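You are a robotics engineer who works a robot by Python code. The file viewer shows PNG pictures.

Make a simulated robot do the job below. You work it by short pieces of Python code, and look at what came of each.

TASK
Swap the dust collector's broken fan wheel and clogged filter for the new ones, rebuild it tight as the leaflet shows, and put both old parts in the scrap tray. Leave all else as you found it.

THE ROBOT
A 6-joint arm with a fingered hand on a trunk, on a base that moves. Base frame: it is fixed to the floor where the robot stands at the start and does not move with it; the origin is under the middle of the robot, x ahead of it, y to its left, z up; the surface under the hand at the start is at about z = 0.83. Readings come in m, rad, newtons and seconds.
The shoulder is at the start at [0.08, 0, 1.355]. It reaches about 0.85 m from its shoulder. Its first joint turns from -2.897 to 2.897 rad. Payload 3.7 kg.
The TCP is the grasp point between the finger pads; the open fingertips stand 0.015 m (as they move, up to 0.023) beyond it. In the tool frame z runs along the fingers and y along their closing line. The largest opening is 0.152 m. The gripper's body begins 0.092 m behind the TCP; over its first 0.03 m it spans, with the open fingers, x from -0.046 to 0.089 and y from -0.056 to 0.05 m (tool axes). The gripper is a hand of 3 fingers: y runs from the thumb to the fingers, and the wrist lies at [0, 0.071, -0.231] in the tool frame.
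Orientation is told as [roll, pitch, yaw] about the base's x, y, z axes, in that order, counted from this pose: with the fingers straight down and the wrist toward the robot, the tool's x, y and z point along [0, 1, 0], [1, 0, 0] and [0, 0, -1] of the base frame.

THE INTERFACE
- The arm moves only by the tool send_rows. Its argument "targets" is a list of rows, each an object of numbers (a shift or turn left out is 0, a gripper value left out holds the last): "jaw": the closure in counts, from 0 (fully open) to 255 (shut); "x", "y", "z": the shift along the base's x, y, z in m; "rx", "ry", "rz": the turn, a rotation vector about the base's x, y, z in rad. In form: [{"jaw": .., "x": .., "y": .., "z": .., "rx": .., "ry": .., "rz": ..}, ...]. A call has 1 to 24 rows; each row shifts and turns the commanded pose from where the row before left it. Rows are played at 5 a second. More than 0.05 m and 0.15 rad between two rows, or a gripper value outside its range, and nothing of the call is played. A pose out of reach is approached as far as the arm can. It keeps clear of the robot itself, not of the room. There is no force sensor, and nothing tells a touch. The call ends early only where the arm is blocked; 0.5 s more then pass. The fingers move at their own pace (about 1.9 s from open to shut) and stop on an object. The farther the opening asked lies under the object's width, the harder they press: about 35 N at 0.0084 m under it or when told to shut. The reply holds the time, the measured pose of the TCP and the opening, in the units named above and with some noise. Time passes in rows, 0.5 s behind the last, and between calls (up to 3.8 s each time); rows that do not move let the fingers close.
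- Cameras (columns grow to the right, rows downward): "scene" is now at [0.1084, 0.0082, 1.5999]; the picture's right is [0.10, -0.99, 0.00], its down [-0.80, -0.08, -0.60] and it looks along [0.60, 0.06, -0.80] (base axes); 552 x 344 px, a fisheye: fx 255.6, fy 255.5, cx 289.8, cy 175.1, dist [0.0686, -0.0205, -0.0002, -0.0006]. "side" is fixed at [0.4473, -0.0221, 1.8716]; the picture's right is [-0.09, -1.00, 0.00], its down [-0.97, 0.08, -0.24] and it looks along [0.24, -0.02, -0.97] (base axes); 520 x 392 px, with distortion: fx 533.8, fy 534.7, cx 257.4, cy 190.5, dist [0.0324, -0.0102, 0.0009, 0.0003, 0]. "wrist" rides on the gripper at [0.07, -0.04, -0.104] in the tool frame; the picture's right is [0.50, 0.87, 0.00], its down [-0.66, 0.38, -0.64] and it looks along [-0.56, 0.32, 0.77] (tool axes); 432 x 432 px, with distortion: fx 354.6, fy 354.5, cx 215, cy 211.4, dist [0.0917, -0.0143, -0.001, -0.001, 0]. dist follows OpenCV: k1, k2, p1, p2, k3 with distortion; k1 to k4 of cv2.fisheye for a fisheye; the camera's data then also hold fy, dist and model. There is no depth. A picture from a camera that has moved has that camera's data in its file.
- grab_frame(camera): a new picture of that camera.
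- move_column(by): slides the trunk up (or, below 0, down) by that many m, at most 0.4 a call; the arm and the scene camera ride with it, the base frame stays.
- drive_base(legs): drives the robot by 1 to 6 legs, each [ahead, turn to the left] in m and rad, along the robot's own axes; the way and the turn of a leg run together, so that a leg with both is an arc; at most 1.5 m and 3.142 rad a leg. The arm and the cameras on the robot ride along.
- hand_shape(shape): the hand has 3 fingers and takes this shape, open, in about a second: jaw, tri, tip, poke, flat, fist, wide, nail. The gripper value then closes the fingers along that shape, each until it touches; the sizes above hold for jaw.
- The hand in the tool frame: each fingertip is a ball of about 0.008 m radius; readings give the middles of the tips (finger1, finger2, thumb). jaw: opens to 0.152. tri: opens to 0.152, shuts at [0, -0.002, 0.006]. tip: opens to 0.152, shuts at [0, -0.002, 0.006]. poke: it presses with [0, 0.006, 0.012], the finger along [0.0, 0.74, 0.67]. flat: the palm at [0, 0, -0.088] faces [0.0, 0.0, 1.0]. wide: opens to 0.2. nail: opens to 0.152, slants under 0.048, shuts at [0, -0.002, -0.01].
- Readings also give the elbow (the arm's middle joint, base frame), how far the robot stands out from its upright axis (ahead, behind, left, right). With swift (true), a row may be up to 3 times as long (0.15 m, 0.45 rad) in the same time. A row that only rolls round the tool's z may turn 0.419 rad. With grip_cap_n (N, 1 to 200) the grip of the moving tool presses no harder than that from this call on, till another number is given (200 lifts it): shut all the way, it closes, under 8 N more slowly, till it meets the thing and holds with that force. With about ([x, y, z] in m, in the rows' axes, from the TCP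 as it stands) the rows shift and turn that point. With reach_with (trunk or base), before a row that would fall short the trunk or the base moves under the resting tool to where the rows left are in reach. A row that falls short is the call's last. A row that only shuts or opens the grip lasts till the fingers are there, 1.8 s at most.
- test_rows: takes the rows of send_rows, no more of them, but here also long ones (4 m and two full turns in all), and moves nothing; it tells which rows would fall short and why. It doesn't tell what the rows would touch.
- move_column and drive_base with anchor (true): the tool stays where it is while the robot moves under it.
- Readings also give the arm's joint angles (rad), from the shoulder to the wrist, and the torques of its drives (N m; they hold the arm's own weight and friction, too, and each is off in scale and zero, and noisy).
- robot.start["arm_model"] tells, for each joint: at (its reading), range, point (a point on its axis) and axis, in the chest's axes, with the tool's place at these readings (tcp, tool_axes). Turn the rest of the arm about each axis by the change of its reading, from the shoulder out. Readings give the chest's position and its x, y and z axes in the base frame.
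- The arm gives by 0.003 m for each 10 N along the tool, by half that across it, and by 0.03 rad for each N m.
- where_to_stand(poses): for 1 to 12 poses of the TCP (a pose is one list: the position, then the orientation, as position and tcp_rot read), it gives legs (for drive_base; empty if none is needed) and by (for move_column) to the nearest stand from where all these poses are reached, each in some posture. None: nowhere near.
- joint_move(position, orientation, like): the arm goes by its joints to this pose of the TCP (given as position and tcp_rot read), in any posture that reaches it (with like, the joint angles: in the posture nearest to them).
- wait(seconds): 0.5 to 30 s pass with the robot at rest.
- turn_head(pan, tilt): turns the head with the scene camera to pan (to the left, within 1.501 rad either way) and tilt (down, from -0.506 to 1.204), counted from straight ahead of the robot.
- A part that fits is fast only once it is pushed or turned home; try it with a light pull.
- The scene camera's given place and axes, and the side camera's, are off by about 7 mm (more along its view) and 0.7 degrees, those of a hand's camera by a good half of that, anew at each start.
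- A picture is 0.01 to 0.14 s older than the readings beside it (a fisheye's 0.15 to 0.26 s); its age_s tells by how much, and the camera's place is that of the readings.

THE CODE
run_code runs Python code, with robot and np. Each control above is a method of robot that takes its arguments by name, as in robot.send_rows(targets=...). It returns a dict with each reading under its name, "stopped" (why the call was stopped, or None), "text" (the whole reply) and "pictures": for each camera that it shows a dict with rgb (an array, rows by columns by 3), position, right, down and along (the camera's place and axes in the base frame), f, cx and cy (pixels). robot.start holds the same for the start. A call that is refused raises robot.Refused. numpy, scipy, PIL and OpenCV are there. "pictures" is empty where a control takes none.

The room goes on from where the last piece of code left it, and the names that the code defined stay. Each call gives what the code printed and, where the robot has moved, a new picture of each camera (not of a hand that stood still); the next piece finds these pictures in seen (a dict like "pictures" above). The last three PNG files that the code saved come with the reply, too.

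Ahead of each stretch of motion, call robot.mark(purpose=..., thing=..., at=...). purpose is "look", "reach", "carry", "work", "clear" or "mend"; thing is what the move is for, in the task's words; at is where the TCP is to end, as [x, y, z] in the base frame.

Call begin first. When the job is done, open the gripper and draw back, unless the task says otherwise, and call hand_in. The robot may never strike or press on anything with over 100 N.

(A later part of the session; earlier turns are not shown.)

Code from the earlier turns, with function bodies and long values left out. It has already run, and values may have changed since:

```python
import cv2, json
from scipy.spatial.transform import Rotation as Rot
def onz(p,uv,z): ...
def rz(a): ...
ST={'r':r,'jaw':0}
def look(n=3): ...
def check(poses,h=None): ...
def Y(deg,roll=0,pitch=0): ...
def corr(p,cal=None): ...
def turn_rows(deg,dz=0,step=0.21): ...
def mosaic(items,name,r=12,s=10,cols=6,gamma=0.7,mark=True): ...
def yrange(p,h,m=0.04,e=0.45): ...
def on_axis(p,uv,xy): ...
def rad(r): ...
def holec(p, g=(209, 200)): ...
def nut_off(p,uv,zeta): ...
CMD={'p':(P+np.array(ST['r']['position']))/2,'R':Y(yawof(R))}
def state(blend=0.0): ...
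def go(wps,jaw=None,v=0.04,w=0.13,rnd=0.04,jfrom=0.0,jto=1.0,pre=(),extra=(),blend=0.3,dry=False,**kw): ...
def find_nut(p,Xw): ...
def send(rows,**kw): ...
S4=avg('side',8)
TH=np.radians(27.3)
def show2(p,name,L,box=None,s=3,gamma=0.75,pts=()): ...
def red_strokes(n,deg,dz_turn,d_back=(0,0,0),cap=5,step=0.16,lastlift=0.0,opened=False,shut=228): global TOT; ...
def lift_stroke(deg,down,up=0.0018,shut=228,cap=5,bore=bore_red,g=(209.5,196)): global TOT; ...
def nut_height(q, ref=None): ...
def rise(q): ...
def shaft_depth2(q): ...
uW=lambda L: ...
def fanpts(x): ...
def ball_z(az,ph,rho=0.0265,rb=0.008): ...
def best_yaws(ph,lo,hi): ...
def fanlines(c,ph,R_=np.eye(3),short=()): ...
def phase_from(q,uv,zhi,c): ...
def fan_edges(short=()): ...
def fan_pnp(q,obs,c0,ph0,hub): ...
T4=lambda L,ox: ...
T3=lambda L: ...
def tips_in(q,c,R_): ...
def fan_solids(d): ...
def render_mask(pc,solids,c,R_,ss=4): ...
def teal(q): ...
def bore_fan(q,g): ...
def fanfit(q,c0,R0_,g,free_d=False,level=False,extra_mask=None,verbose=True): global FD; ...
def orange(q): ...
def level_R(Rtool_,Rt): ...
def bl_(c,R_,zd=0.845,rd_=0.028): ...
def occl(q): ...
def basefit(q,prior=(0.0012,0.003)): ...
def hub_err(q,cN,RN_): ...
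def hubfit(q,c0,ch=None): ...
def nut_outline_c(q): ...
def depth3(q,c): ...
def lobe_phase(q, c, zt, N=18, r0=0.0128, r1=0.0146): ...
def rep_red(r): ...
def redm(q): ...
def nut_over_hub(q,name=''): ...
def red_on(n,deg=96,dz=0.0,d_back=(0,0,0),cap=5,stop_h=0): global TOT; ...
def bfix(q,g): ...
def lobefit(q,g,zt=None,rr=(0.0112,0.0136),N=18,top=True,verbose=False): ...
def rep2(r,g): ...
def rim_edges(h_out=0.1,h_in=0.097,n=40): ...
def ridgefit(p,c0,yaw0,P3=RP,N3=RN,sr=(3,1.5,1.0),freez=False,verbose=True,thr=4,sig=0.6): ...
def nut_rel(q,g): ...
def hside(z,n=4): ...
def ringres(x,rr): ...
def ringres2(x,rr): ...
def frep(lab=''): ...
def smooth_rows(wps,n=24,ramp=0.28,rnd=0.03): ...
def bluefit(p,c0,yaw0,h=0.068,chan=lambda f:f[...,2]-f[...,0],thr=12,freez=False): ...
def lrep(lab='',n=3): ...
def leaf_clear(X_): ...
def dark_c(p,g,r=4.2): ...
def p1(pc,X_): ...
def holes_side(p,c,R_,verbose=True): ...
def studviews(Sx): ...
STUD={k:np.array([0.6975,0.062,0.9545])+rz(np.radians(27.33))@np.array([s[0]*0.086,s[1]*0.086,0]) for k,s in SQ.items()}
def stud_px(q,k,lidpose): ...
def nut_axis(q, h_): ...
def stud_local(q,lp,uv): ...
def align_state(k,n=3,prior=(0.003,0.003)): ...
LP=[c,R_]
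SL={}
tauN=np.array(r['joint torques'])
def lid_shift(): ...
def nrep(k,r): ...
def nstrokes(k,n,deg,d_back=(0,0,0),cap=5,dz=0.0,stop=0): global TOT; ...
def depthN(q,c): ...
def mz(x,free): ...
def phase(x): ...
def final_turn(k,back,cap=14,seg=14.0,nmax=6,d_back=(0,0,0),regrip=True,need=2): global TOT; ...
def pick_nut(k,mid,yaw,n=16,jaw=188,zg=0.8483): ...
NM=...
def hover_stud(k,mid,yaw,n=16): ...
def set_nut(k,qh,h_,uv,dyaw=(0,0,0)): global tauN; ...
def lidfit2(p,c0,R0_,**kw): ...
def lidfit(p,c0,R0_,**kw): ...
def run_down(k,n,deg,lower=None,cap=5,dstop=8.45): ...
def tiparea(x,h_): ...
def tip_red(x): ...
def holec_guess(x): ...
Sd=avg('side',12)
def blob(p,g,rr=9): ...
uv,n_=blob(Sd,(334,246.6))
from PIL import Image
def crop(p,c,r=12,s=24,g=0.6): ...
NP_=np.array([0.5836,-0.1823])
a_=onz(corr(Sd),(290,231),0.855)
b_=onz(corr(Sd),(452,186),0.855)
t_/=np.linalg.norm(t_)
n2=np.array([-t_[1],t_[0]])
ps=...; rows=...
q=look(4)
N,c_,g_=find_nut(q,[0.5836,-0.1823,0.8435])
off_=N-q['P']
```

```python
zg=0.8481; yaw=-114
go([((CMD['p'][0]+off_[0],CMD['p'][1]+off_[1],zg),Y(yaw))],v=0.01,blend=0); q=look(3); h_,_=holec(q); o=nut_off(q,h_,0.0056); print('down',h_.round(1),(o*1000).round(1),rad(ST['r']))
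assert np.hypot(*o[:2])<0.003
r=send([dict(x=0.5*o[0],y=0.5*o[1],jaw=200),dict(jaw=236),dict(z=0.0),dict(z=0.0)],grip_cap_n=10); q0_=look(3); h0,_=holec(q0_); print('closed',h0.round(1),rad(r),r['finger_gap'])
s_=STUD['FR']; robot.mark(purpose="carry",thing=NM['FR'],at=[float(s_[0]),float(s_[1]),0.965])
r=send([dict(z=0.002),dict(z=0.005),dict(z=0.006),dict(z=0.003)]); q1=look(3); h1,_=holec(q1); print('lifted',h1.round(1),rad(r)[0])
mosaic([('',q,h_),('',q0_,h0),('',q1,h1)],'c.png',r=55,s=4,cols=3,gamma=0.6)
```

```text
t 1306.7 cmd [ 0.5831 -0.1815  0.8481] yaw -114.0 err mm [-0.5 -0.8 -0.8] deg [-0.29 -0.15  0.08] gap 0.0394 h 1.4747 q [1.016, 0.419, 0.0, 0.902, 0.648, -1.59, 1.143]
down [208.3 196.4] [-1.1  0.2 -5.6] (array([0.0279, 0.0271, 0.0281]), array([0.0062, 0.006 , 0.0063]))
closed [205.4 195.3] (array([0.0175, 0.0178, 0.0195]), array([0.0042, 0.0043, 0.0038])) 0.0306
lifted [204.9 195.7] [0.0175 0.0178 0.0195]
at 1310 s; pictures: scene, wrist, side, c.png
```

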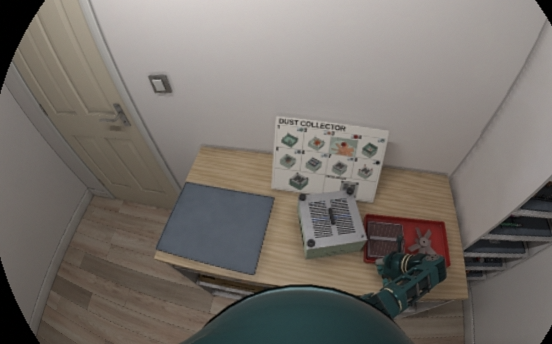

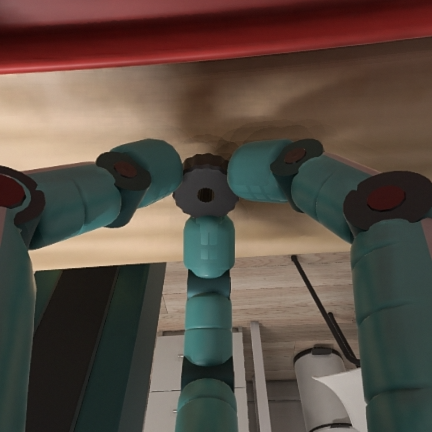

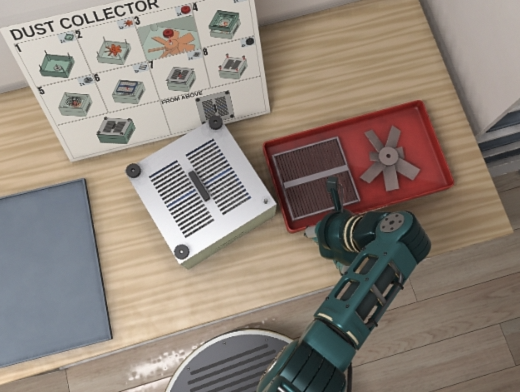

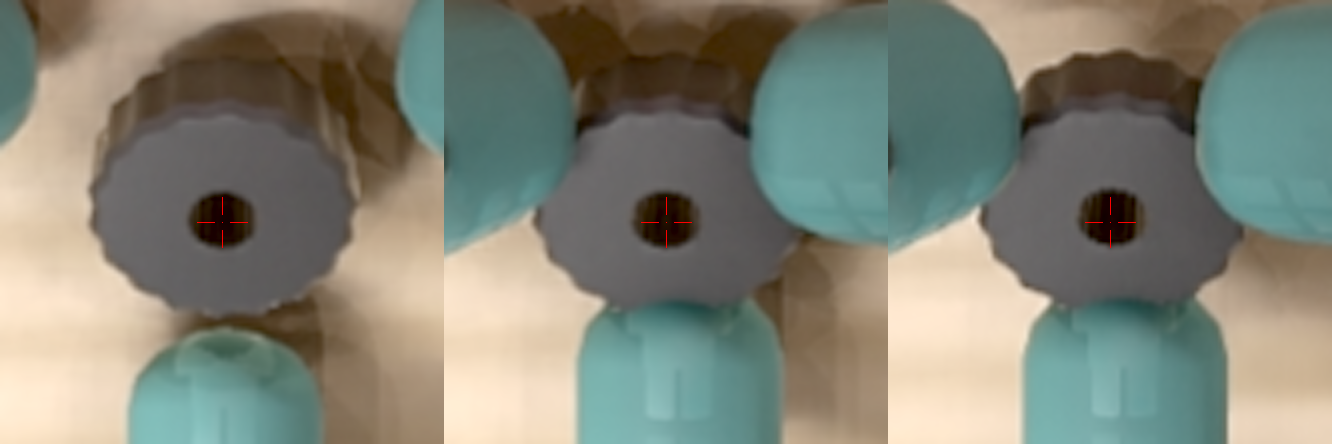

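```python
mid=[((0.586,-0.176,0.93),Y(-114)),((0.622,-0.112,0.992),Y(-114))]
rows,ps=smooth_rows(mid+[((s_[0],s_[1],0.997),Y(-104))],19,rnd=0.03); print(check(ps))
if '.' not in check(ps):
    qh,h_=hover_stud('FR',mid,-104,n=19); print(rad(ST['r']))
```

```text
reach ################### max step 0.0161
###################
reach ################### max step 0.0161
t 1313.9 cmd [ 0.6606 -0.0538  0.997 ] yaw -104.0 err mm [ 1.6 -0.5 -0.7] deg [-0.32 -0.08  0.27] gap 0.03 h 1.4747 q [0.649, 0.398, 0.0, 1.51, 0.74, -1.925, 1.674]
[205.1268 194.5817]
edges 105 of 118 med 0.44 c [0.6974 0.0597 0.9437] rpy [-0.53  0.31 27.18]
[ 0.6602 -0.056   0.9553] [-0.0015 -0.001  -0.0405] [211.0536 151.0998]
(array([0.0175, 0.0178, 0.0195]), array([0.0042, 0.0043, 0.0038]))
at 1314 s; pictures: scene, wrist, side, w.png, c.png
```

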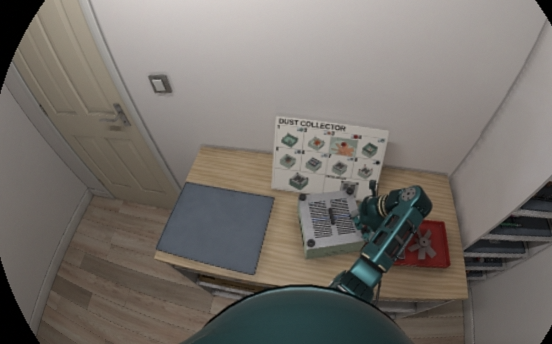

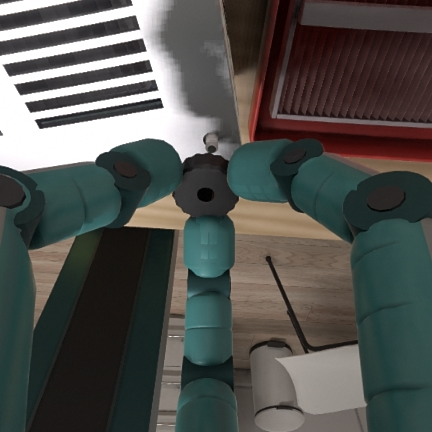

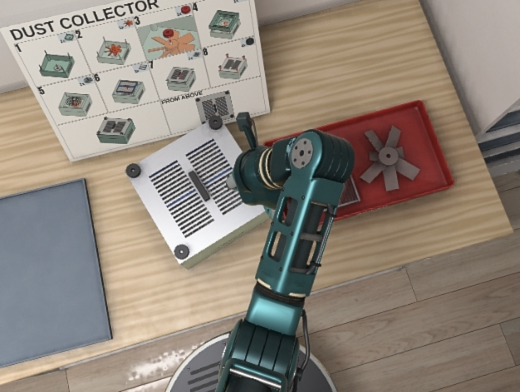

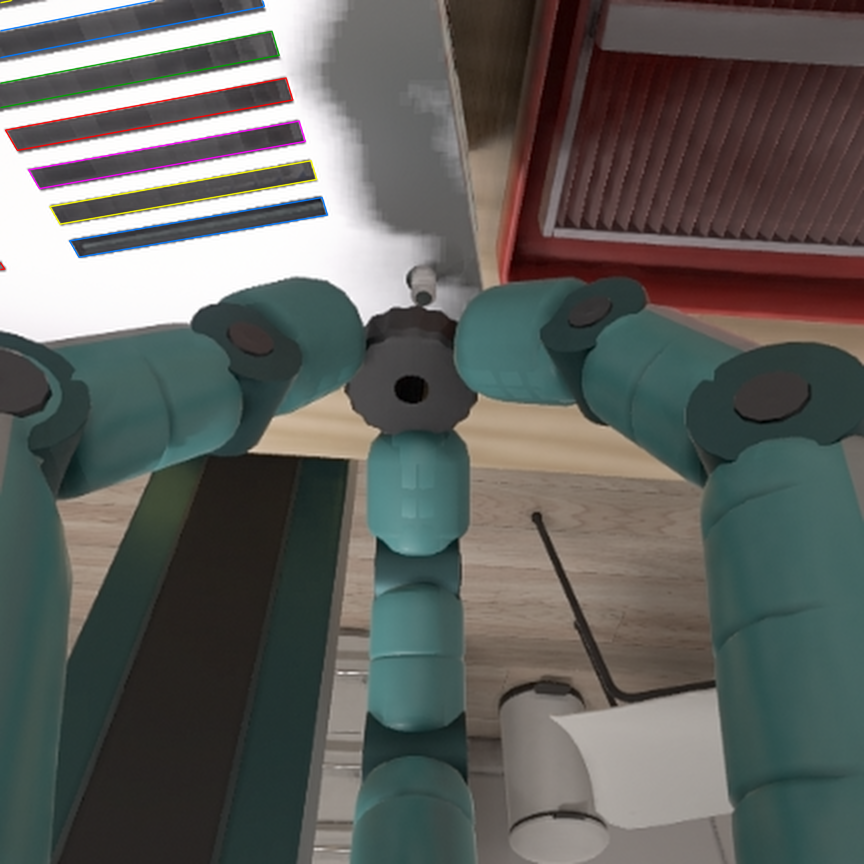

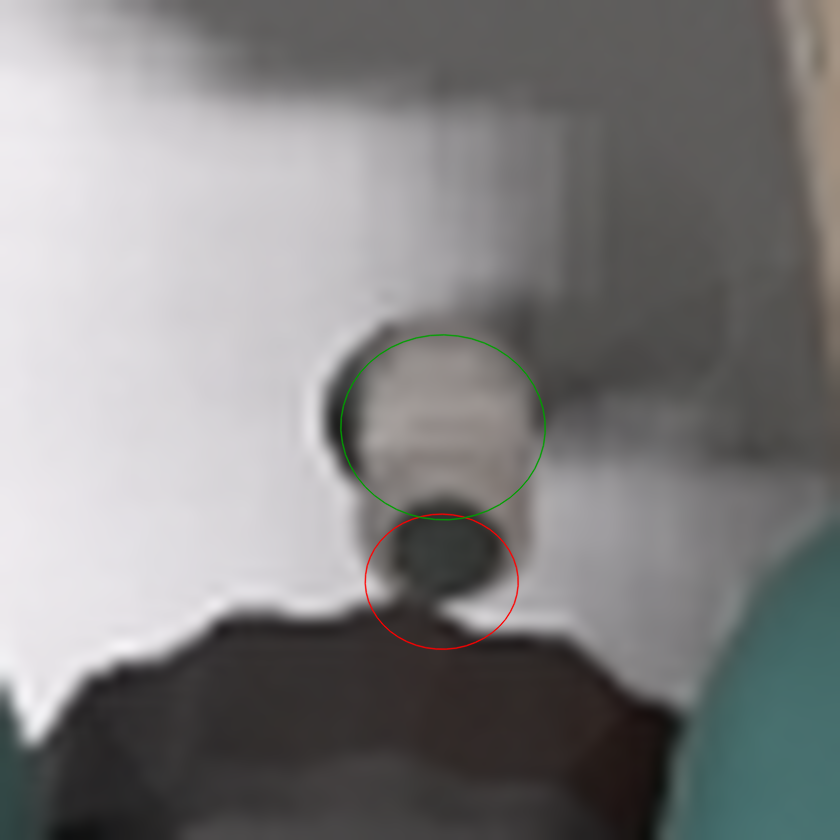

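```python
uvS=(211.4,148.7)
sl=stud_local(qh,LP,uvS); Xn,ze=nut_axis(qh,h_); print(sl,Xn,ze,LP[0]+LP[1]@sl-Xn, SL)
show2(qh,'c.png',[],(160,130,260,230),9,0.5)
```

```text
[-0.0855 -0.0862  0.009 ] [ 0.6613 -0.0535  0.9906] 0.005200000000000003 [-0.0006 -0.0025 -0.0366] {'BR': array([ 0.0868, -0.0866,  0.0105]), 'FL': array([-0.0856,  0.0855,  0.0103]), 'BL': array([0.0866, 0.0853, 0.0105])}
at 1314 s; pictures: c.png
```

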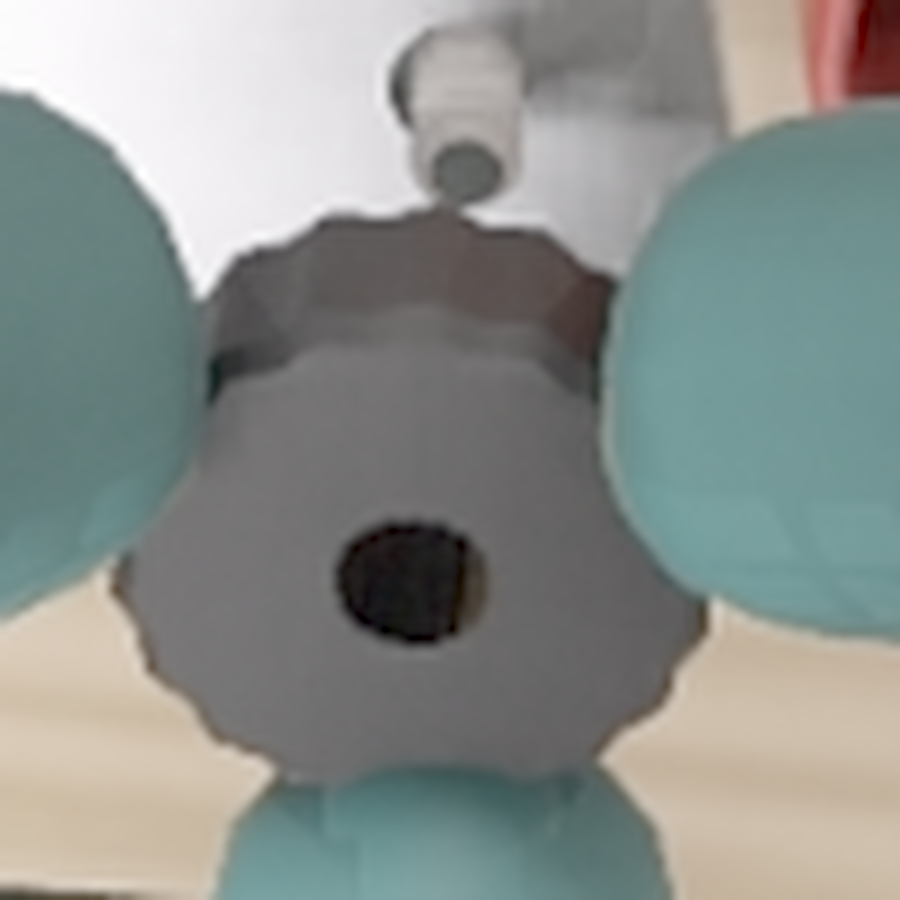

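```python
for pr in ((0.003,0.004),(0.003,0.001),(0.001,0.001),(0.0005,0.0005)):
    c,R_=lidfit(qh,np.array([0.6975,0.0615,0.9442]),rz(TH),search=(5,3,2,1.5),prior=pr,verbose=False)
    Xs=c+R_@np.array([-0.0854,-0.0863,0.0103]); print(pr,c.round(4),Rot.from_matrix(R_).as_euler('xyz',degrees=True).round(2),Xs.round(4),p1(corr(qh),Xs).round(1),stud_local(qh,(c,R_),uvS))
```

```text
(0.003, 0.004) [0.6974 0.0597 0.9437] [-0.55  0.32 27.18] [ 0.6609 -0.056   0.9553] [211.4 149.9] [-0.0855 -0.0862  0.009 ]
(0.003, 0.001) [0.6972 0.0598 0.9438] [-0.01  0.01 27.26] [ 0.6608 -0.056   0.9542] [211.5 148.8] [-0.0854 -0.0863  0.0103]
(0.001, 0.001) [0.6974 0.0597 0.944 ] [-0.01  0.01 27.09] [ 0.6607 -0.056   0.9543] [211.4 149.2] [-0.0852 -0.0864  0.0103]
(0.0005, 0.0005) [0.6972 0.0598 0.9439] [-0.    0.   27.29] [ 0.6609 -0.056   0.9542] [211.5 148.7] [-0.0854 -0.0862  0.0103]
at 1314 s; pictures: none, as the robot has not moved
```

```python
align_state.__defaults__=(3,(0.003,0.001))
c,R_=lidfit(qh,np.array([0.6975,0.0615,0.9442]),rz(TH),search=(5,3,2,1.5),prior=(0.003,0.001),verbose=False); LP[0],LP[1]=c,R_
q,okk=set_nut('FR',qh,h_,uvS,dyaw=(7,2)); print(okk)
show2(q,'c.png',[],(160,130,270,240),7,0.6)
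```

```text
[-0.0854 -0.0863  0.0103]
[-0.0005 -0.0025 -0.0364] 0.005200000000000003
t 1315.2 cmd [ 0.6606 -0.0565  0.9759] yaw -96.9 err mm [0.1 0.7 1.1] deg [-0.16 -0.07  0.07] gap 0.03 h 1.4747 q [0.651, 0.41, 0.0, 1.408, 0.721, -1.936, 1.517]
nut px [205.3 194.5] zeta 0.0052 stud-nut mm [ 0.18 -0.31] nut top over stud tip mm 16.1 TCP over tip 21.3 lid rpy [-0.   -0.   27.09] [0.0175 0.0178 0.0195]
t 1316.5 cmd [ 0.6607 -0.0567  0.9696] yaw -96.9 err mm [ 0.6 -0.3  0.9] deg [-0.17 -0.1   0.08] gap 0.0308 h 1.4747 q [0.651, 0.412, 0.0, 1.384, 0.716, -1.918, 1.499]
nut px [205.1 194.6] zeta 0.0051 stud-nut mm [0.75 0.37] nut top over stud tip mm 9.5 TCP over tip 14.6 lid rpy [-0.    0.   27.27] [0.0175 0.0178 0.0195]
[ 0.4 -1.1 -1.9]
t 1317.6 cmd [ 0.6612 -0.0564  0.9655] yaw -94.9 err mm [-0.1  0.1  0.8] deg [-0.04 -0.12 -0.06] gap 0.0301 h 1.4748 q [0.651, 0.419, 0.0, 1.358, 0.71, -1.925, 1.463]
nut px [205.2 194.4] zeta 0.0053 stud-nut mm [0.72 0.26] nut top over stud tip mm 5.4 TCP over tip 10.7 lid rpy [ 0.    0.01 27.27] [0.0175 0.0178 0.0195]
[-0.2 -2.8  0.1]
True
at 1318 s; pictures: scene, wrist, side, c.png
```

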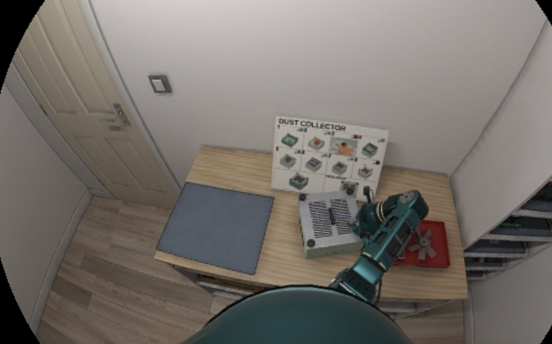

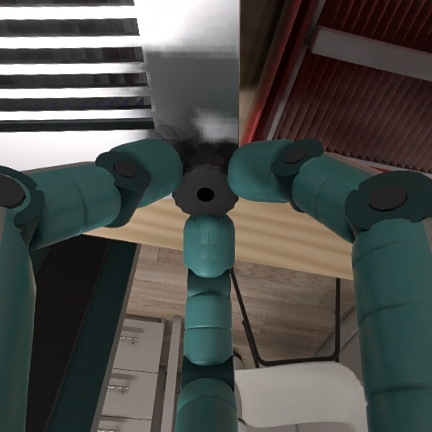

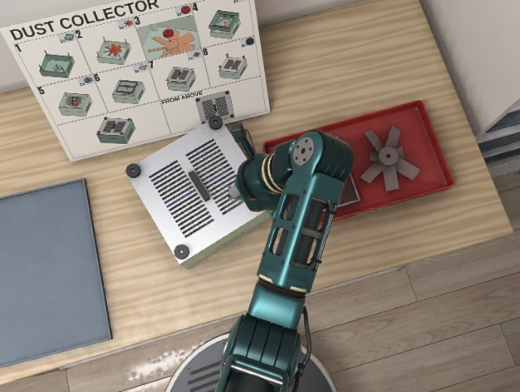

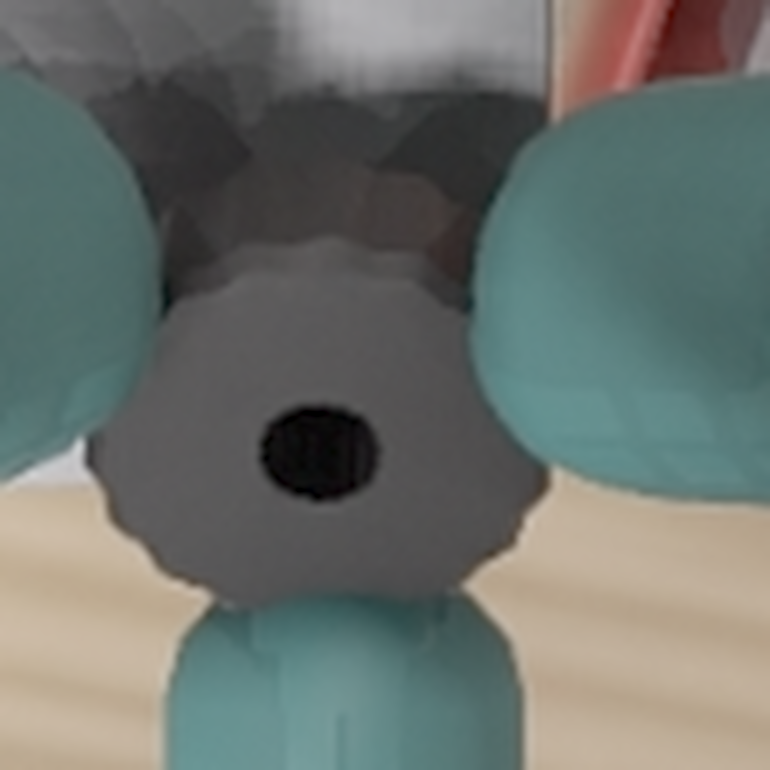

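```python
for i in range(2):
    q=look(5); h_,_=holec(q)
    for pr in ((0.003,0.001),(0.003,0.003)):
        c,R_=lidfit(q,LP[0],rz(TH),search=(4,3,2,1.5),prior=pr,verbose=False); Xs=c+R_@SL['FR']; Xn=on_axis(q,h_,Xs)
        print(pr,h_.round(1),'over tip',((Xn-Xs)*1000).round(2),'stud-TCP',((Xs-q['P'])*1000).round(1),q['P'].round(4),Xs.round(4))
print(lid_shift(), ST['r']['joint torques'], tauN)
```

```text
(0.003, 0.001) [205.2 194.4] over tip [-0.01  0.03  6.37] stud-TCP [  0.1   1.7 -10.6] [ 0.6604 -0.0562  0.9669] [ 0.6606 -0.0545  0.9563]
(0.003, 0.003) [205.2 194.4] over tip [ 0.04 -0.1   5.98] stud-TCP [  0.    1.8 -10.3] [ 0.6604 -0.0562  0.9669] [ 0.6605 -0.0544  0.9566]
(0.003, 0.001) [205.2 194.4] over tip [-0.01  0.03  6.39] stud-TCP [  0.2   1.7 -10.6] [ 0.6604 -0.0562  0.9669] [ 0.6606 -0.0545  0.9563]
(0.003, 0.003) [205.2 194.4] over tip [ 0.05 -0.11  5.96] stud-TCP [  0.    1.8 -10.3] [ 0.6604 -0.0562  0.9669] [ 0.6604 -0.0544  0.9566]
(array([0.21, 0.14]), 3) [1.35, 11.11, 0.03, 4.16, 0.19, 0.15, -0.04] [-0.2  10.3  -0.31  4.46  0.62  0.16  0.02]
at 1318 s; pictures: none, as the robot has not moved
```

```python
LP[0]=np.array([0.6975,0.0615,0.9448]); VN=[]; TOT=0
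robot.mark(purpose="work",thing=NM['FR'],at=[0.6612,-0.0547,0.9645])
rows=turn_rows(-87,0,0.135); v=np.array([-0.0001,-0.0016,0.0])
for i,w in enumerate(rows):
    v2=rz(w['rz'])@v; w['x'],w['y']=float(v2[0]-v[0]),float(v2[1]-v[1]); v=v2
    w['z']=-0.0004 if i<3 else 0.0
print(v, rz(0.1)@np.array([1,0,0]))
assert abs((rz(0.1)@np.array([1,0,0]))[1]-0.0998)<0.001
r=send(rows,grip_cap_n=5); TOT+=87; q,hh,bad=nrep('FR',r); print(bad); state()
show2(q,'c.png',[],(160,130,270,240),6,0.6)
```

```text
[-0.0016  0.      0.    ] [0.995  0.0998 0.    ]
TOT 87 t 1320.7 z 0.9643 px [204.3 194.9] over tip 6.39 stud-TCP [  1.7   0.3 -10.7] rad [0.0182 0.0177 0.0211] err [-0.7  1.1  1.6] tau7 0.02 lid (array([0.21, 0.14]), 3)
False
t 1320.7 cmd [ 0.6597 -0.0548  0.9643] yaw -181.9 err mm [-0.7  1.1  1.6] deg [-0.18 -0.18 -0.07] gap 0.0273 h 1.4755 q [0.522, 0.157, 0.0, 1.744, 0.157, -1.22, 2.901]
at 1321 s; pictures: scene, wrist, side, c.png
```

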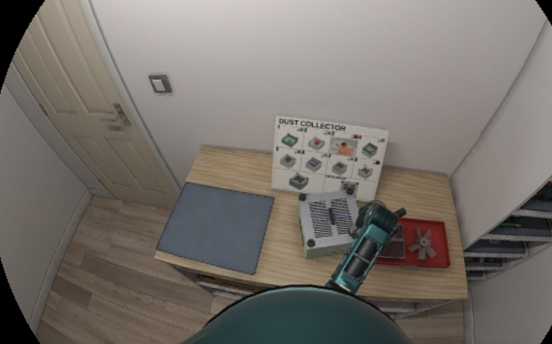

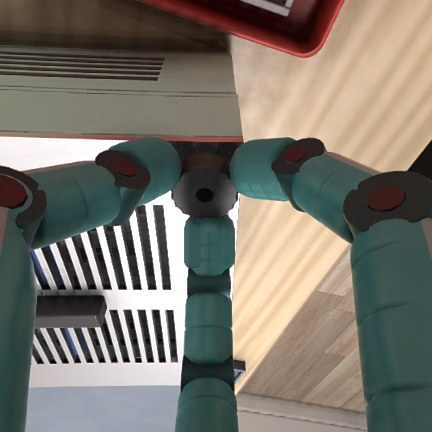

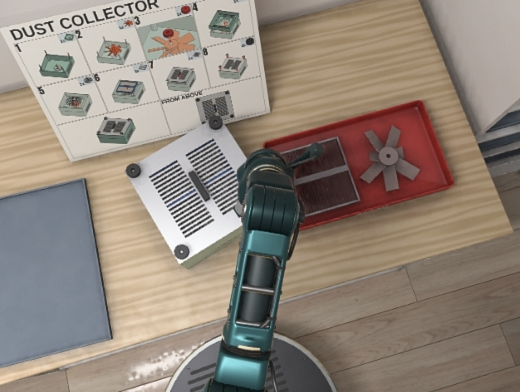

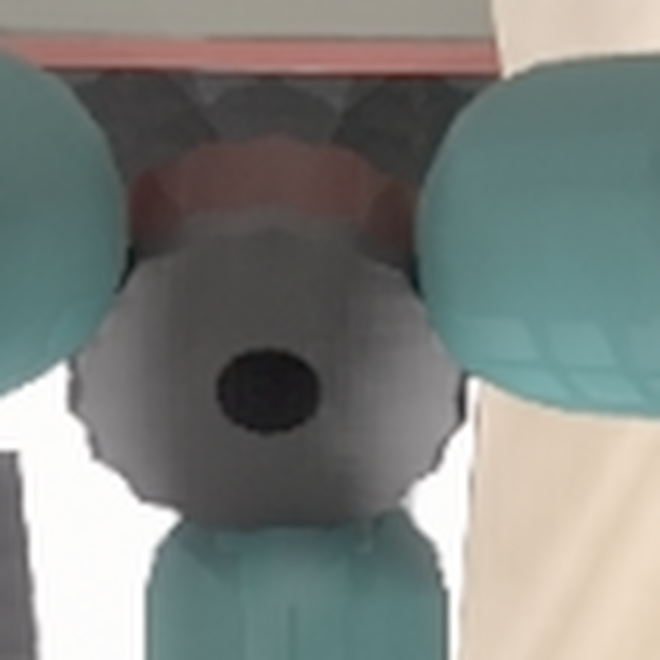

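```python
nstrokes('FR',3,87,d_back=(0.0013,0.0005,0.0))
for x in VN[-3:]:
    try: print(depthN(x,x['h']))
    except Exception as e: print(e)
mosaic([('',x,x['h']) for x in VN[-4:]],'c.png',r=45,s=4,cols=4,gamma=0.6)
```

```text
TOT 174 t 1326.9 z 0.9643 px [209.5 197.7] over tip 6.04 stud-TCP [-0.4  0.3 -9.9] rad [0.0186 0.0191 0.0178] err [ 0.2 -1.1  0.6] tau7 -0.03 lid (array([0.21, 0.14]), 3)
TOT 261 t 1333.2 z 0.9643 px [209.9 197.6] over tip 5.95 stud-TCP [ -0.6   0.3 -10. ] rad [0.0186 0.0187 0.0179] err [ 0.  -1.   0.6] tau7 -0.06 lid (array([0.2 , 0.14]), 3)
TOT 348 t 1339.3 z 0.9643 px [210.1 197.5] over tip 5.77 stud-TCP [ -0.8   0.5 -10.3] rad [0.0186 0.0187 0.018 ] err [ 0.4 -1.3  0.8] tau7 -0.02 lid (array([0.17, 0.13]), 2)
None
None
None
at 1339 s; pictures: scene, wrist, side, c.png
```

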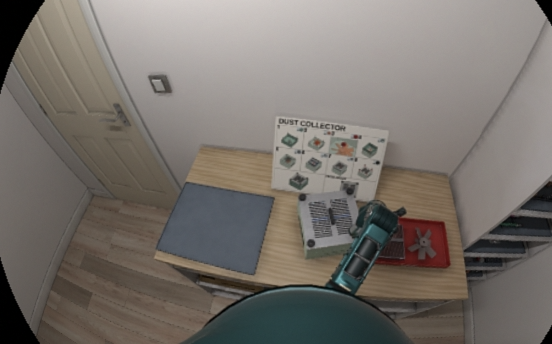

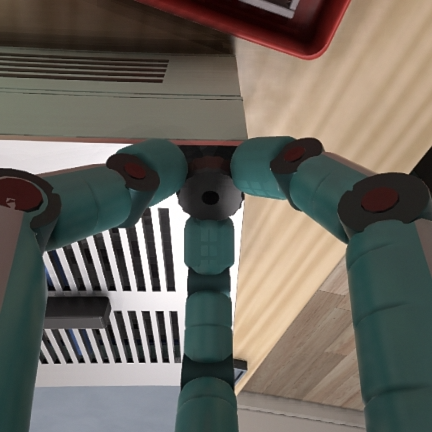

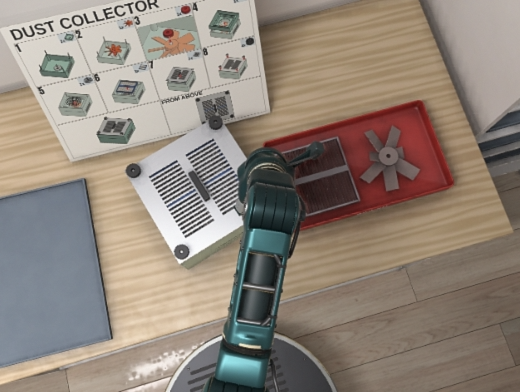

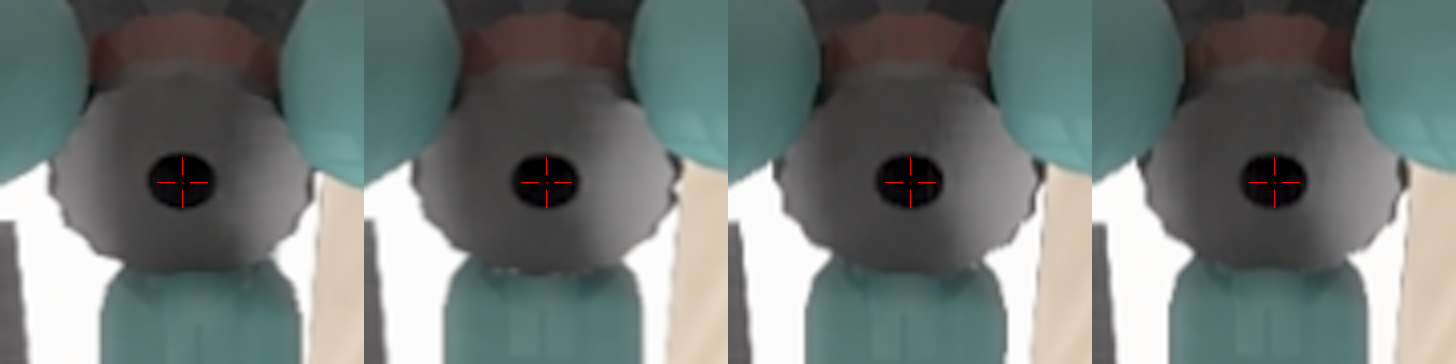

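```python
run_down('FR',5,87,lower={0:-0.0005,3:-0.0004})
mosaic([('',x,x['h']) for x in VN[-5:]],'c.png',r=20,s=7,cols=5,gamma=0.45)
```

```text
TOT 435 t 1345.5 z 0.9638 px [210.1 198.9] over tip 5.47 stud-TCP [-0.8  0.5 -9.2] rad [0.0186 0.0184 0.0195] err [ 0.7 -0.1  0.1] tau7 0.25 lid (array([0.2 , 0.13]), 3) depth None
TOT 522 t 1351.7 z 0.9638 px [209.4 198.4] over tip 5.24 stud-TCP [-0.6  0.9 -9.5] rad [0.0186 0.0184 0.0183] err [-0.1 -0.6  0.3] tau7 0.13 lid (array([0.17, 0.13]), 2) depth None
TOT 609 t 1357.7 z 0.9638 px [209.5 197. ] over tip 5.04 stud-TCP [-0.6  0.7 -9.9] rad [0.0186 0.0182 0.0182] err [ 0.2 -1.7  0.7] tau7 0.15 lid (array([0.2 , 0.13]), 3) depth None
TOT 696 t 1364.1 z 0.9634 px [207.8 196.4] over tip 4.69 stud-TCP [ 0.3  0.4 -9. ] rad [0.0186 0.0182 0.0181] err [-0.2  0.3 -0.4] tau7 0.22 lid (array([0.16, 0.13]), 2) depth None
TOT 783 t 1370.3 z 0.9634 px [208.2 196.1] over tip 4.49 stud-TCP [ 0.   0.5 -9.4] rad [0.0186 0.0201 0.0192] err [ 0.4 -0.7 -0.1] tau7 -0.07 lid (array([0.2 , 0.13]), 3) depth 10.05
at 1370 s; pictures: scene, wrist, side, c.png
```

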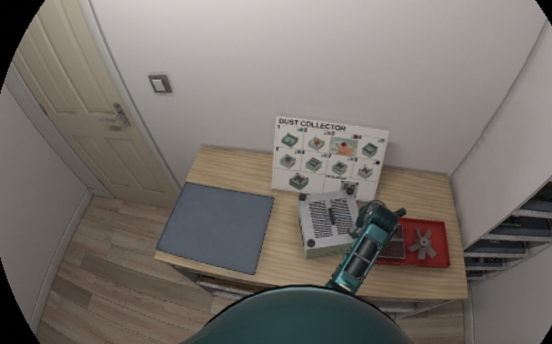

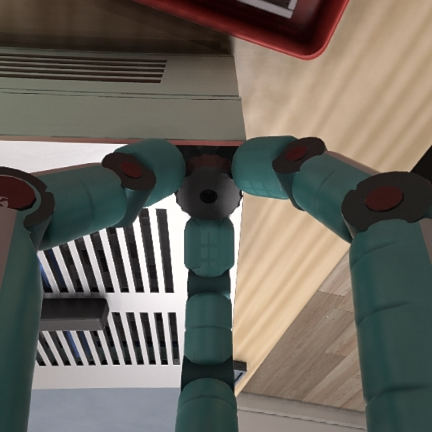

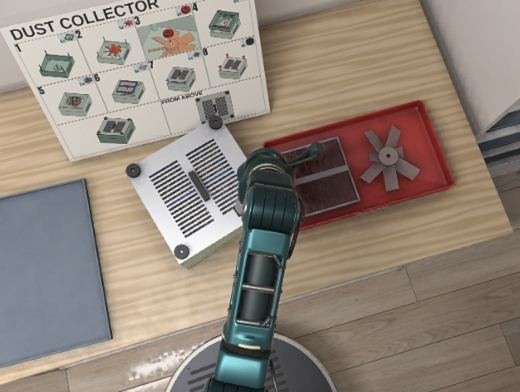

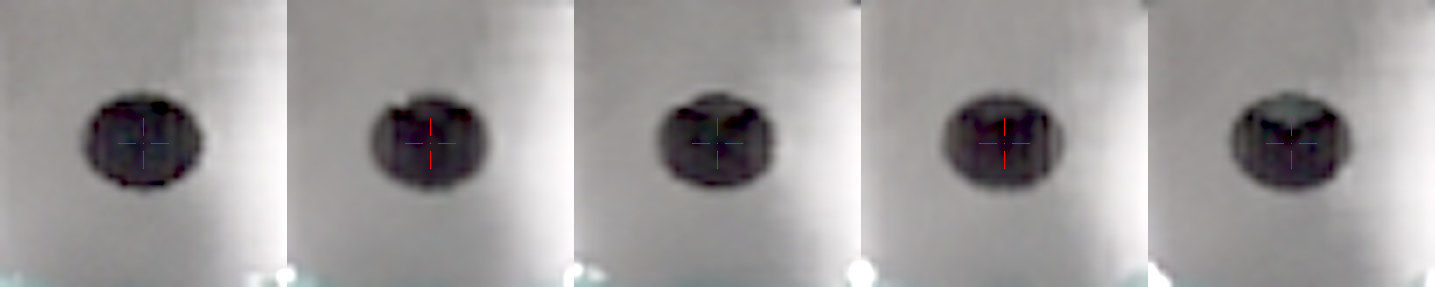

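```python
run_down('FR',4,87,lower={1:-0.0003},dstop=8.0)
if TOT==1131 and abs(VN[-1]['h'][0]-209.5)<6: run_down('FR',1,87,lower={0:-0.0003},cap=14)
mosaic([('',x,x['h']) for x in VN[-5:]],'c.png',r=20,s=7,cols=5,gamma=0.45)
```

```text
TOT 870 t 1376.6 z 0.9634 px [210.9 196.6] over tip 4.39 stud-TCP [-0.9  0.1 -9.1] rad [0.0186 0.0186 0.0174] err [ 0.1  0.  -0.3] tau7 0.06 lid (array([0.2 , 0.13]), 3) depth 9.7
TOT 957 t 1383.0 z 0.9631 px [210.  196.4] over tip 4.18 stud-TCP [-0.5  0.2 -8.9] rad [0.0183 0.0186 0.0175] err [ 0.6 -0.1 -0.1] tau7 -0.09 lid (array([0.17, 0.13]), 2) depth 9.3
TOT 1044 t 1389.3 z 0.9631 px [210.9 195.4] over tip 3.83 stud-TCP [-0.8  0.  -9.1] rad [0.019  0.0183 0.0175] err [1.  0.1 0.3] tau7 -0.09 lid (array([0.17, 0.13]), 2) depth 8.9
TOT 1131 t 1395.7 z 0.9631 px [209.7 195.8] over tip 3.74 stud-TCP [-0.5  0.4 -9. ] rad [0.0192 0.0181 0.0189] err [-0.1 -0.3 -0.2] tau7 -0.13 lid (array([0.21, 0.16]), 3) depth 8.3
TOT 1218 t 1405.9 z 0.9628 px [208.9 199.3] over tip 3.60 stud-TCP [-0.7  1.3 -7.9] rad [0.0175 0.019  0.0163] err [ 0.2 -1.9 -1.3] tau7 0.26 lid (array([0.21, 0.18]), 3) depth 8.55
at 1406 s; pictures: scene, wrist, side, c.png
```

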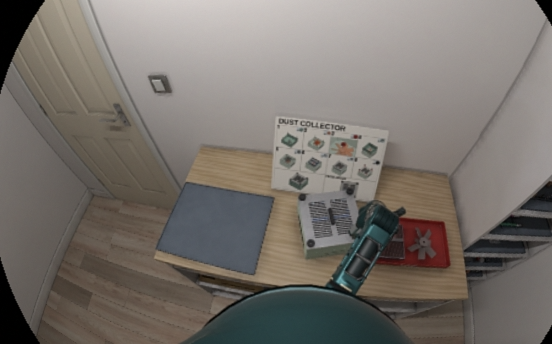

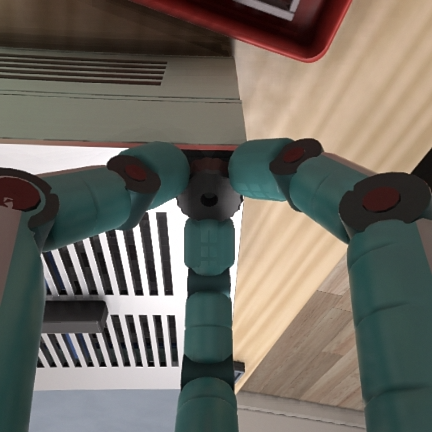

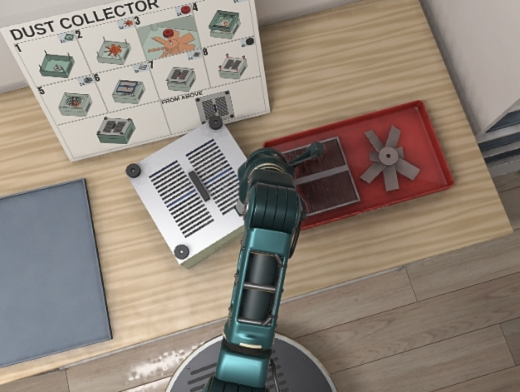

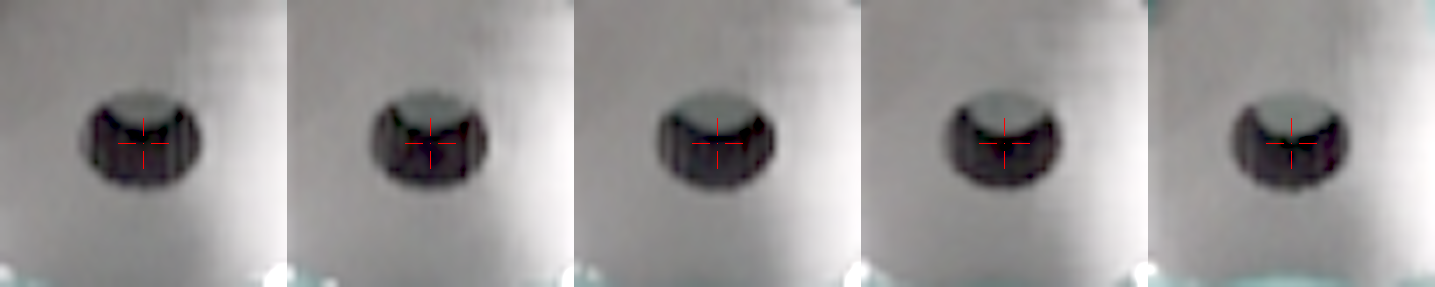

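```python
final_turn('FR',84,cap=15,seg=12,nmax=7,d_back=(-0.0003,0.0003,0.0001))
mosaic([('',x,x['h']) for x in VN[-8:]],'c.png',r=45,s=4,cols=4,gamma=0.6); state()
```

```text
TOT 1230 t 1410.4 z 0.9629 px [208.2 196. ] over tip 3.65 stud-TCP [ 1.2  0.  -6.4] rad [0.0182 0.0174 0.018 ] err [-0.3 -1.1 -1. ] tau7 0.27 lid (array([0.22, 0.18]), 3)
      yaw -109 nut turned 6.5 of 12 [(17.5, 0.45), (15.9, 0.21)] depth 8.05 tau [-0.82, 9.59, -0.44, 5.15, 1.25, 0.17, 0.27]
TOT 1242 t 1411.6 z 0.9629 px [208.  195.8] over tip 3.35 stud-TCP [ 0.4  0.8 -7.3] rad [0.0182 0.0174 0.018 ] err [-0.5 -1.  -1.1] tau7 0.23 lid (array([0.2 , 0.16]), 3)
      yaw -122 nut turned 11.2 of 12 [(6.4, 0.46), (4.7, 0.26)] depth 8.05 tau [-0.73, 9.56, 0.14, 4.85, 1.29, 0.3, 0.23]
TOT 1254 t 1413.0 z 0.9629 px [208.2 195.3] over tip 3.63 stud-TCP [ 0.7  0.5 -7.7] rad [0.0182 0.0174 0.018 ] err [-0.3 -0.9 -0.9] tau7 0.33 lid (array([0.22, 0.18]), 3)
      yaw -134 nut turned 10.0 of 12 [(16.0, 0.5), (15.3, 0.29)] depth 7.95 tau [-0.99, 9.17, 0.18, 4.51, 1.11, 0.41, 0.33]
TOT 1266 t 1414.3 z 0.9629 px [208.3 195.1] over tip 3.52 stud-TCP [ 0.7  0.4 -7.8] rad [0.0182 0.0174 0.018 ] err [-0.8 -0.4 -0.6] tau7 0.26 lid (array([0.22, 0.19]), 3)
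      yaw -146 nut turned 10.0 of 12 [(5.9, 0.47), (5.5, 0.3)] depth 7.95 tau [-0.04, 9.34, 0.13, 5.64, 0.58, 0.86, 0.26]
TOT 1278 t 1415.6 z 0.9629 px [208.5 194.5] over tip 3.42 stud-TCP [ 0.7  0.1 -8.1] rad [0.0182 0.0174 0.018 ] err [-0.8 -0.6 -0.9] tau7 0.07 lid (array([0.22, 0.18]), 3)
      yaw -157 nut turned 8.6 of 12 [(17.3, 0.49), (16.8, 0.29)] depth 7.8 tau [0.35, 9.46, -0.45, 5.5, 0.36, 1.02, 0.07]
TOT 1290 t 1417.6 z 0.9629 px [210.4 194.2] over tip 3.28 stud-TCP [-0.3 -0.8 -8.2] rad [0.0186 0.0174 0.0167] err [-0.1  0.8 -0.7] tau7 -0.08 lid (array([0.22, 0.19]), 3)
      yaw -169 nut turned 7.5 of 12 [(9.8, 0.45), (9.4, 0.26)] depth 7.9 tau [1.27, 9.81, 0.11, 5.6, -0.34, 0.81, -0.08]
TOT 1302 t 1418.9 z 0.9629 px [211.5 193.5] over tip 3.44 stud-TCP [-0.6 -1.  -8.6] rad [0.0186 0.0157 0.0167] err [0.5 1.2 0.5] tau7 0.0 lid (array([0.22, 0.19]), 3)
      yaw -181 nut turned 7.3 of 12 [(2.2, 0.4), (2.6, 0.21)] depth 8.05 tau [1.26, 8.49, -0.28, 6.15, -0.22, 0.79, 0.0]
t 1418.9 cmd [ 0.6607 -0.054   0.9629] yaw -181.9 err mm [0.5 1.2 0.5] deg [0.14 0.09 0.51] gap 0.0233 h 1.4753 q [0.524, 0.162, 0.0, 1.73, 0.168, -1.218, 2.892]
at 1419 s; pictures: scene, wrist, side, c.png
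```

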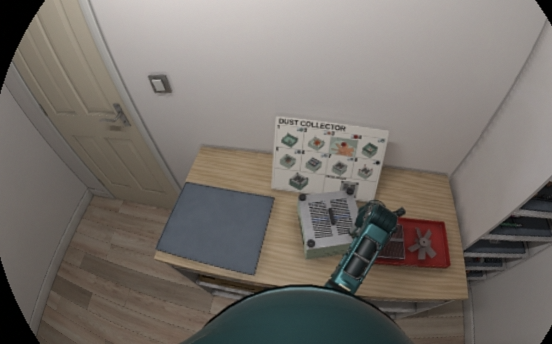

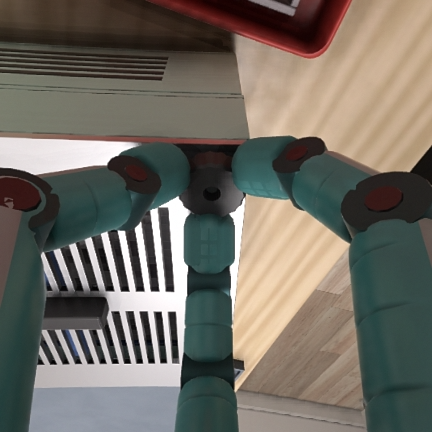

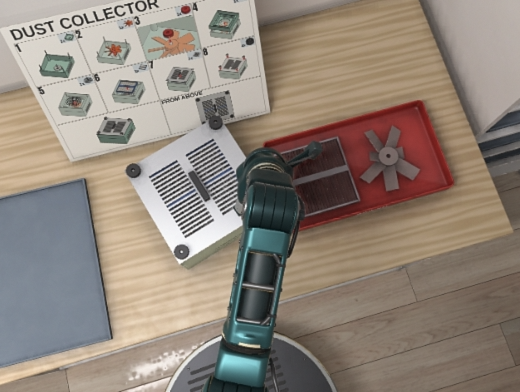

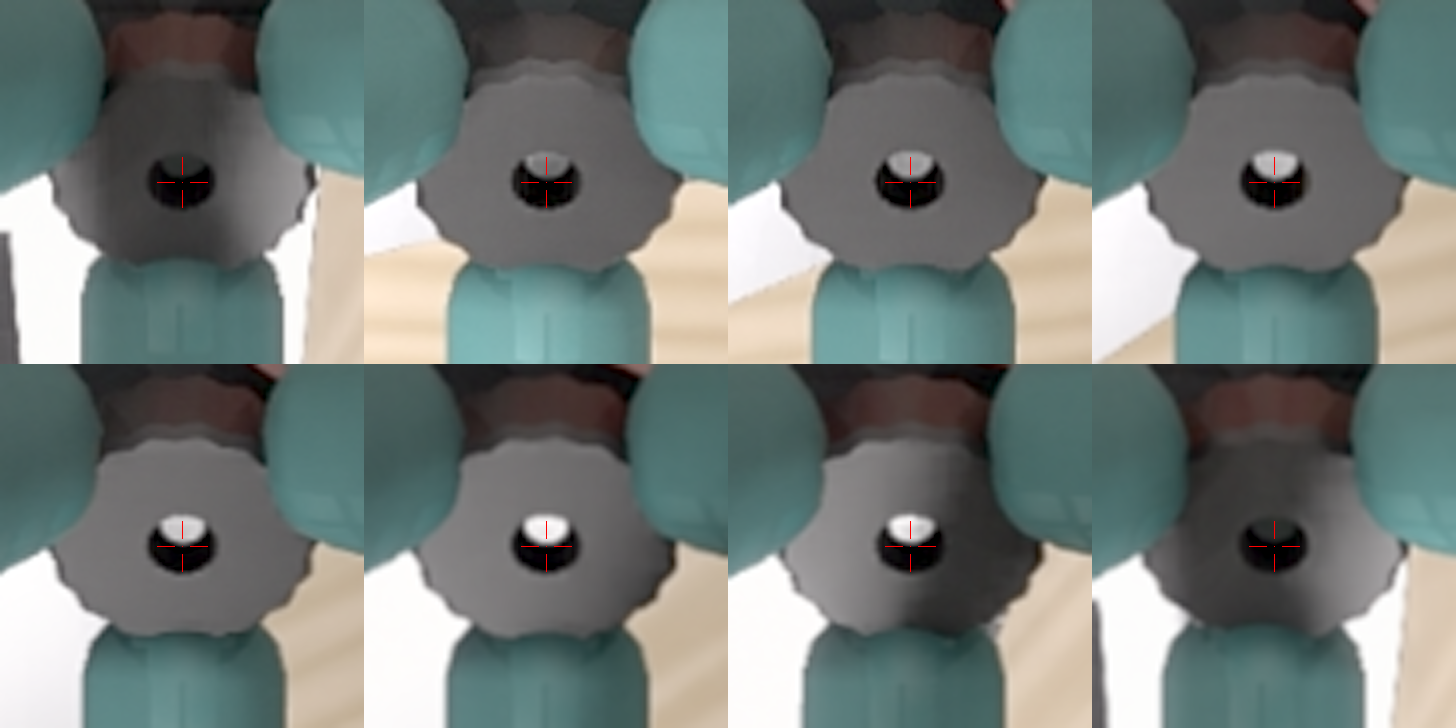

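```python
final_turn('FR',60,cap=15,seg=12,nmax=5,d_back=(0.0002,0.0,0.0))
mosaic([('',x,x['h']) for x in VN[-6:]],'c.png',r=45,s=4,cols=3,gamma=0.6); state()
```

```text
TOT 1314 t 1423.3 z 0.9629 px [211.  194.7] over tip 3.57 stud-TCP [ 0.2 -0.4 -8.4] rad [0.0184 0.0176 0.0167] err [ 0.4  0.  -0.4] tau7 0.07 lid (array([0.22, 0.19]), 3)
      yaw -134 nut turned 0.5 of 12 [(1.8, 0.38), (1.9, 0.28)] depth 7.85 tau [-0.21, 10.25, 0.01, 5.14, 0.62, 0.7, 0.07]
TOT 1326 t 1424.3 z 0.9629 px [212.  194.6] over tip 3.52 stud-TCP [-0.9 -0.5 -9.6] rad [0.0184 0.0179 0.0167] err [ 0.1  0.8 -0.5] tau7 0.12 lid (array([0.21, 0.19]), 3)
      yaw -145 nut turned 6.1 of 12 [(16.1, 0.54), (15.0, 0.3)] depth 7.8 tau [1.84, 9.05, -0.25, 5.06, -0.22, 0.67, 0.12]
TOT 1338 t 1425.3 z 0.9629 px [211.9 194.5] over tip 3.40 stud-TCP [-1.  -0.4 -9.5] rad [0.0184 0.0179 0.0167] err [ 1.3  0.7 -0. ] tau7 0.26 lid (array([0.22, 0.18]), 3)
      yaw -157 nut turned 9.5 of 12 [(6.2, 0.49), (6.2, 0.34)] depth 7.7 tau [0.64, 8.05, 0.23, 5.15, -0.09, 0.55, 0.26]
TOT 1350 t 1426.5 z 0.9629 px [208.5 198.4] over tip 3.40 stud-TCP [-1.3  1.9 -9.3] rad [0.0168 0.0188 0.0167] err [ 1.6 -1.6  0.6] tau7 0.41 lid (array([0.23, 0.19]), 3)
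      yaw -170 nut turned 2.7 of 12 [(3.3, 0.43), (3.8, 0.28)] depth 8.15 tau [-0.64, 6.66, -0.16, 5.38, 0.52, 0.09, 0.41]
TOT 1362 t 1427.6 z 0.9629 px [206.9 198.5] over tip 3.54 stud-TCP [-0.3  2.3 -9.2] rad [0.0168 0.0188 0.0167] err [ 0.7 -2.5  0.1] tau7 0.53 lid (array([0.22, 0.18]), 3)
      yaw -181 nut turned 3.3 of 12 [(0.1, 0.28), (0.3, 0.22)] depth 8.05 tau [-1.64, 7.72, -0.33, 5.39, 0.82, 0.71, 0.53]
t 1427.6 cmd [ 0.6609 -0.054   0.9629] yaw -181.9 err mm [ 0.7 -2.5  0.1] deg [-0.18 -0.15  0.59] gap 0.025 h 1.4758 q [0.529, 0.161, 0.0, 1.733, 0.171, -1.215, 2.882]
at 1428 s; pictures: scene, wrist, side, c.png
```

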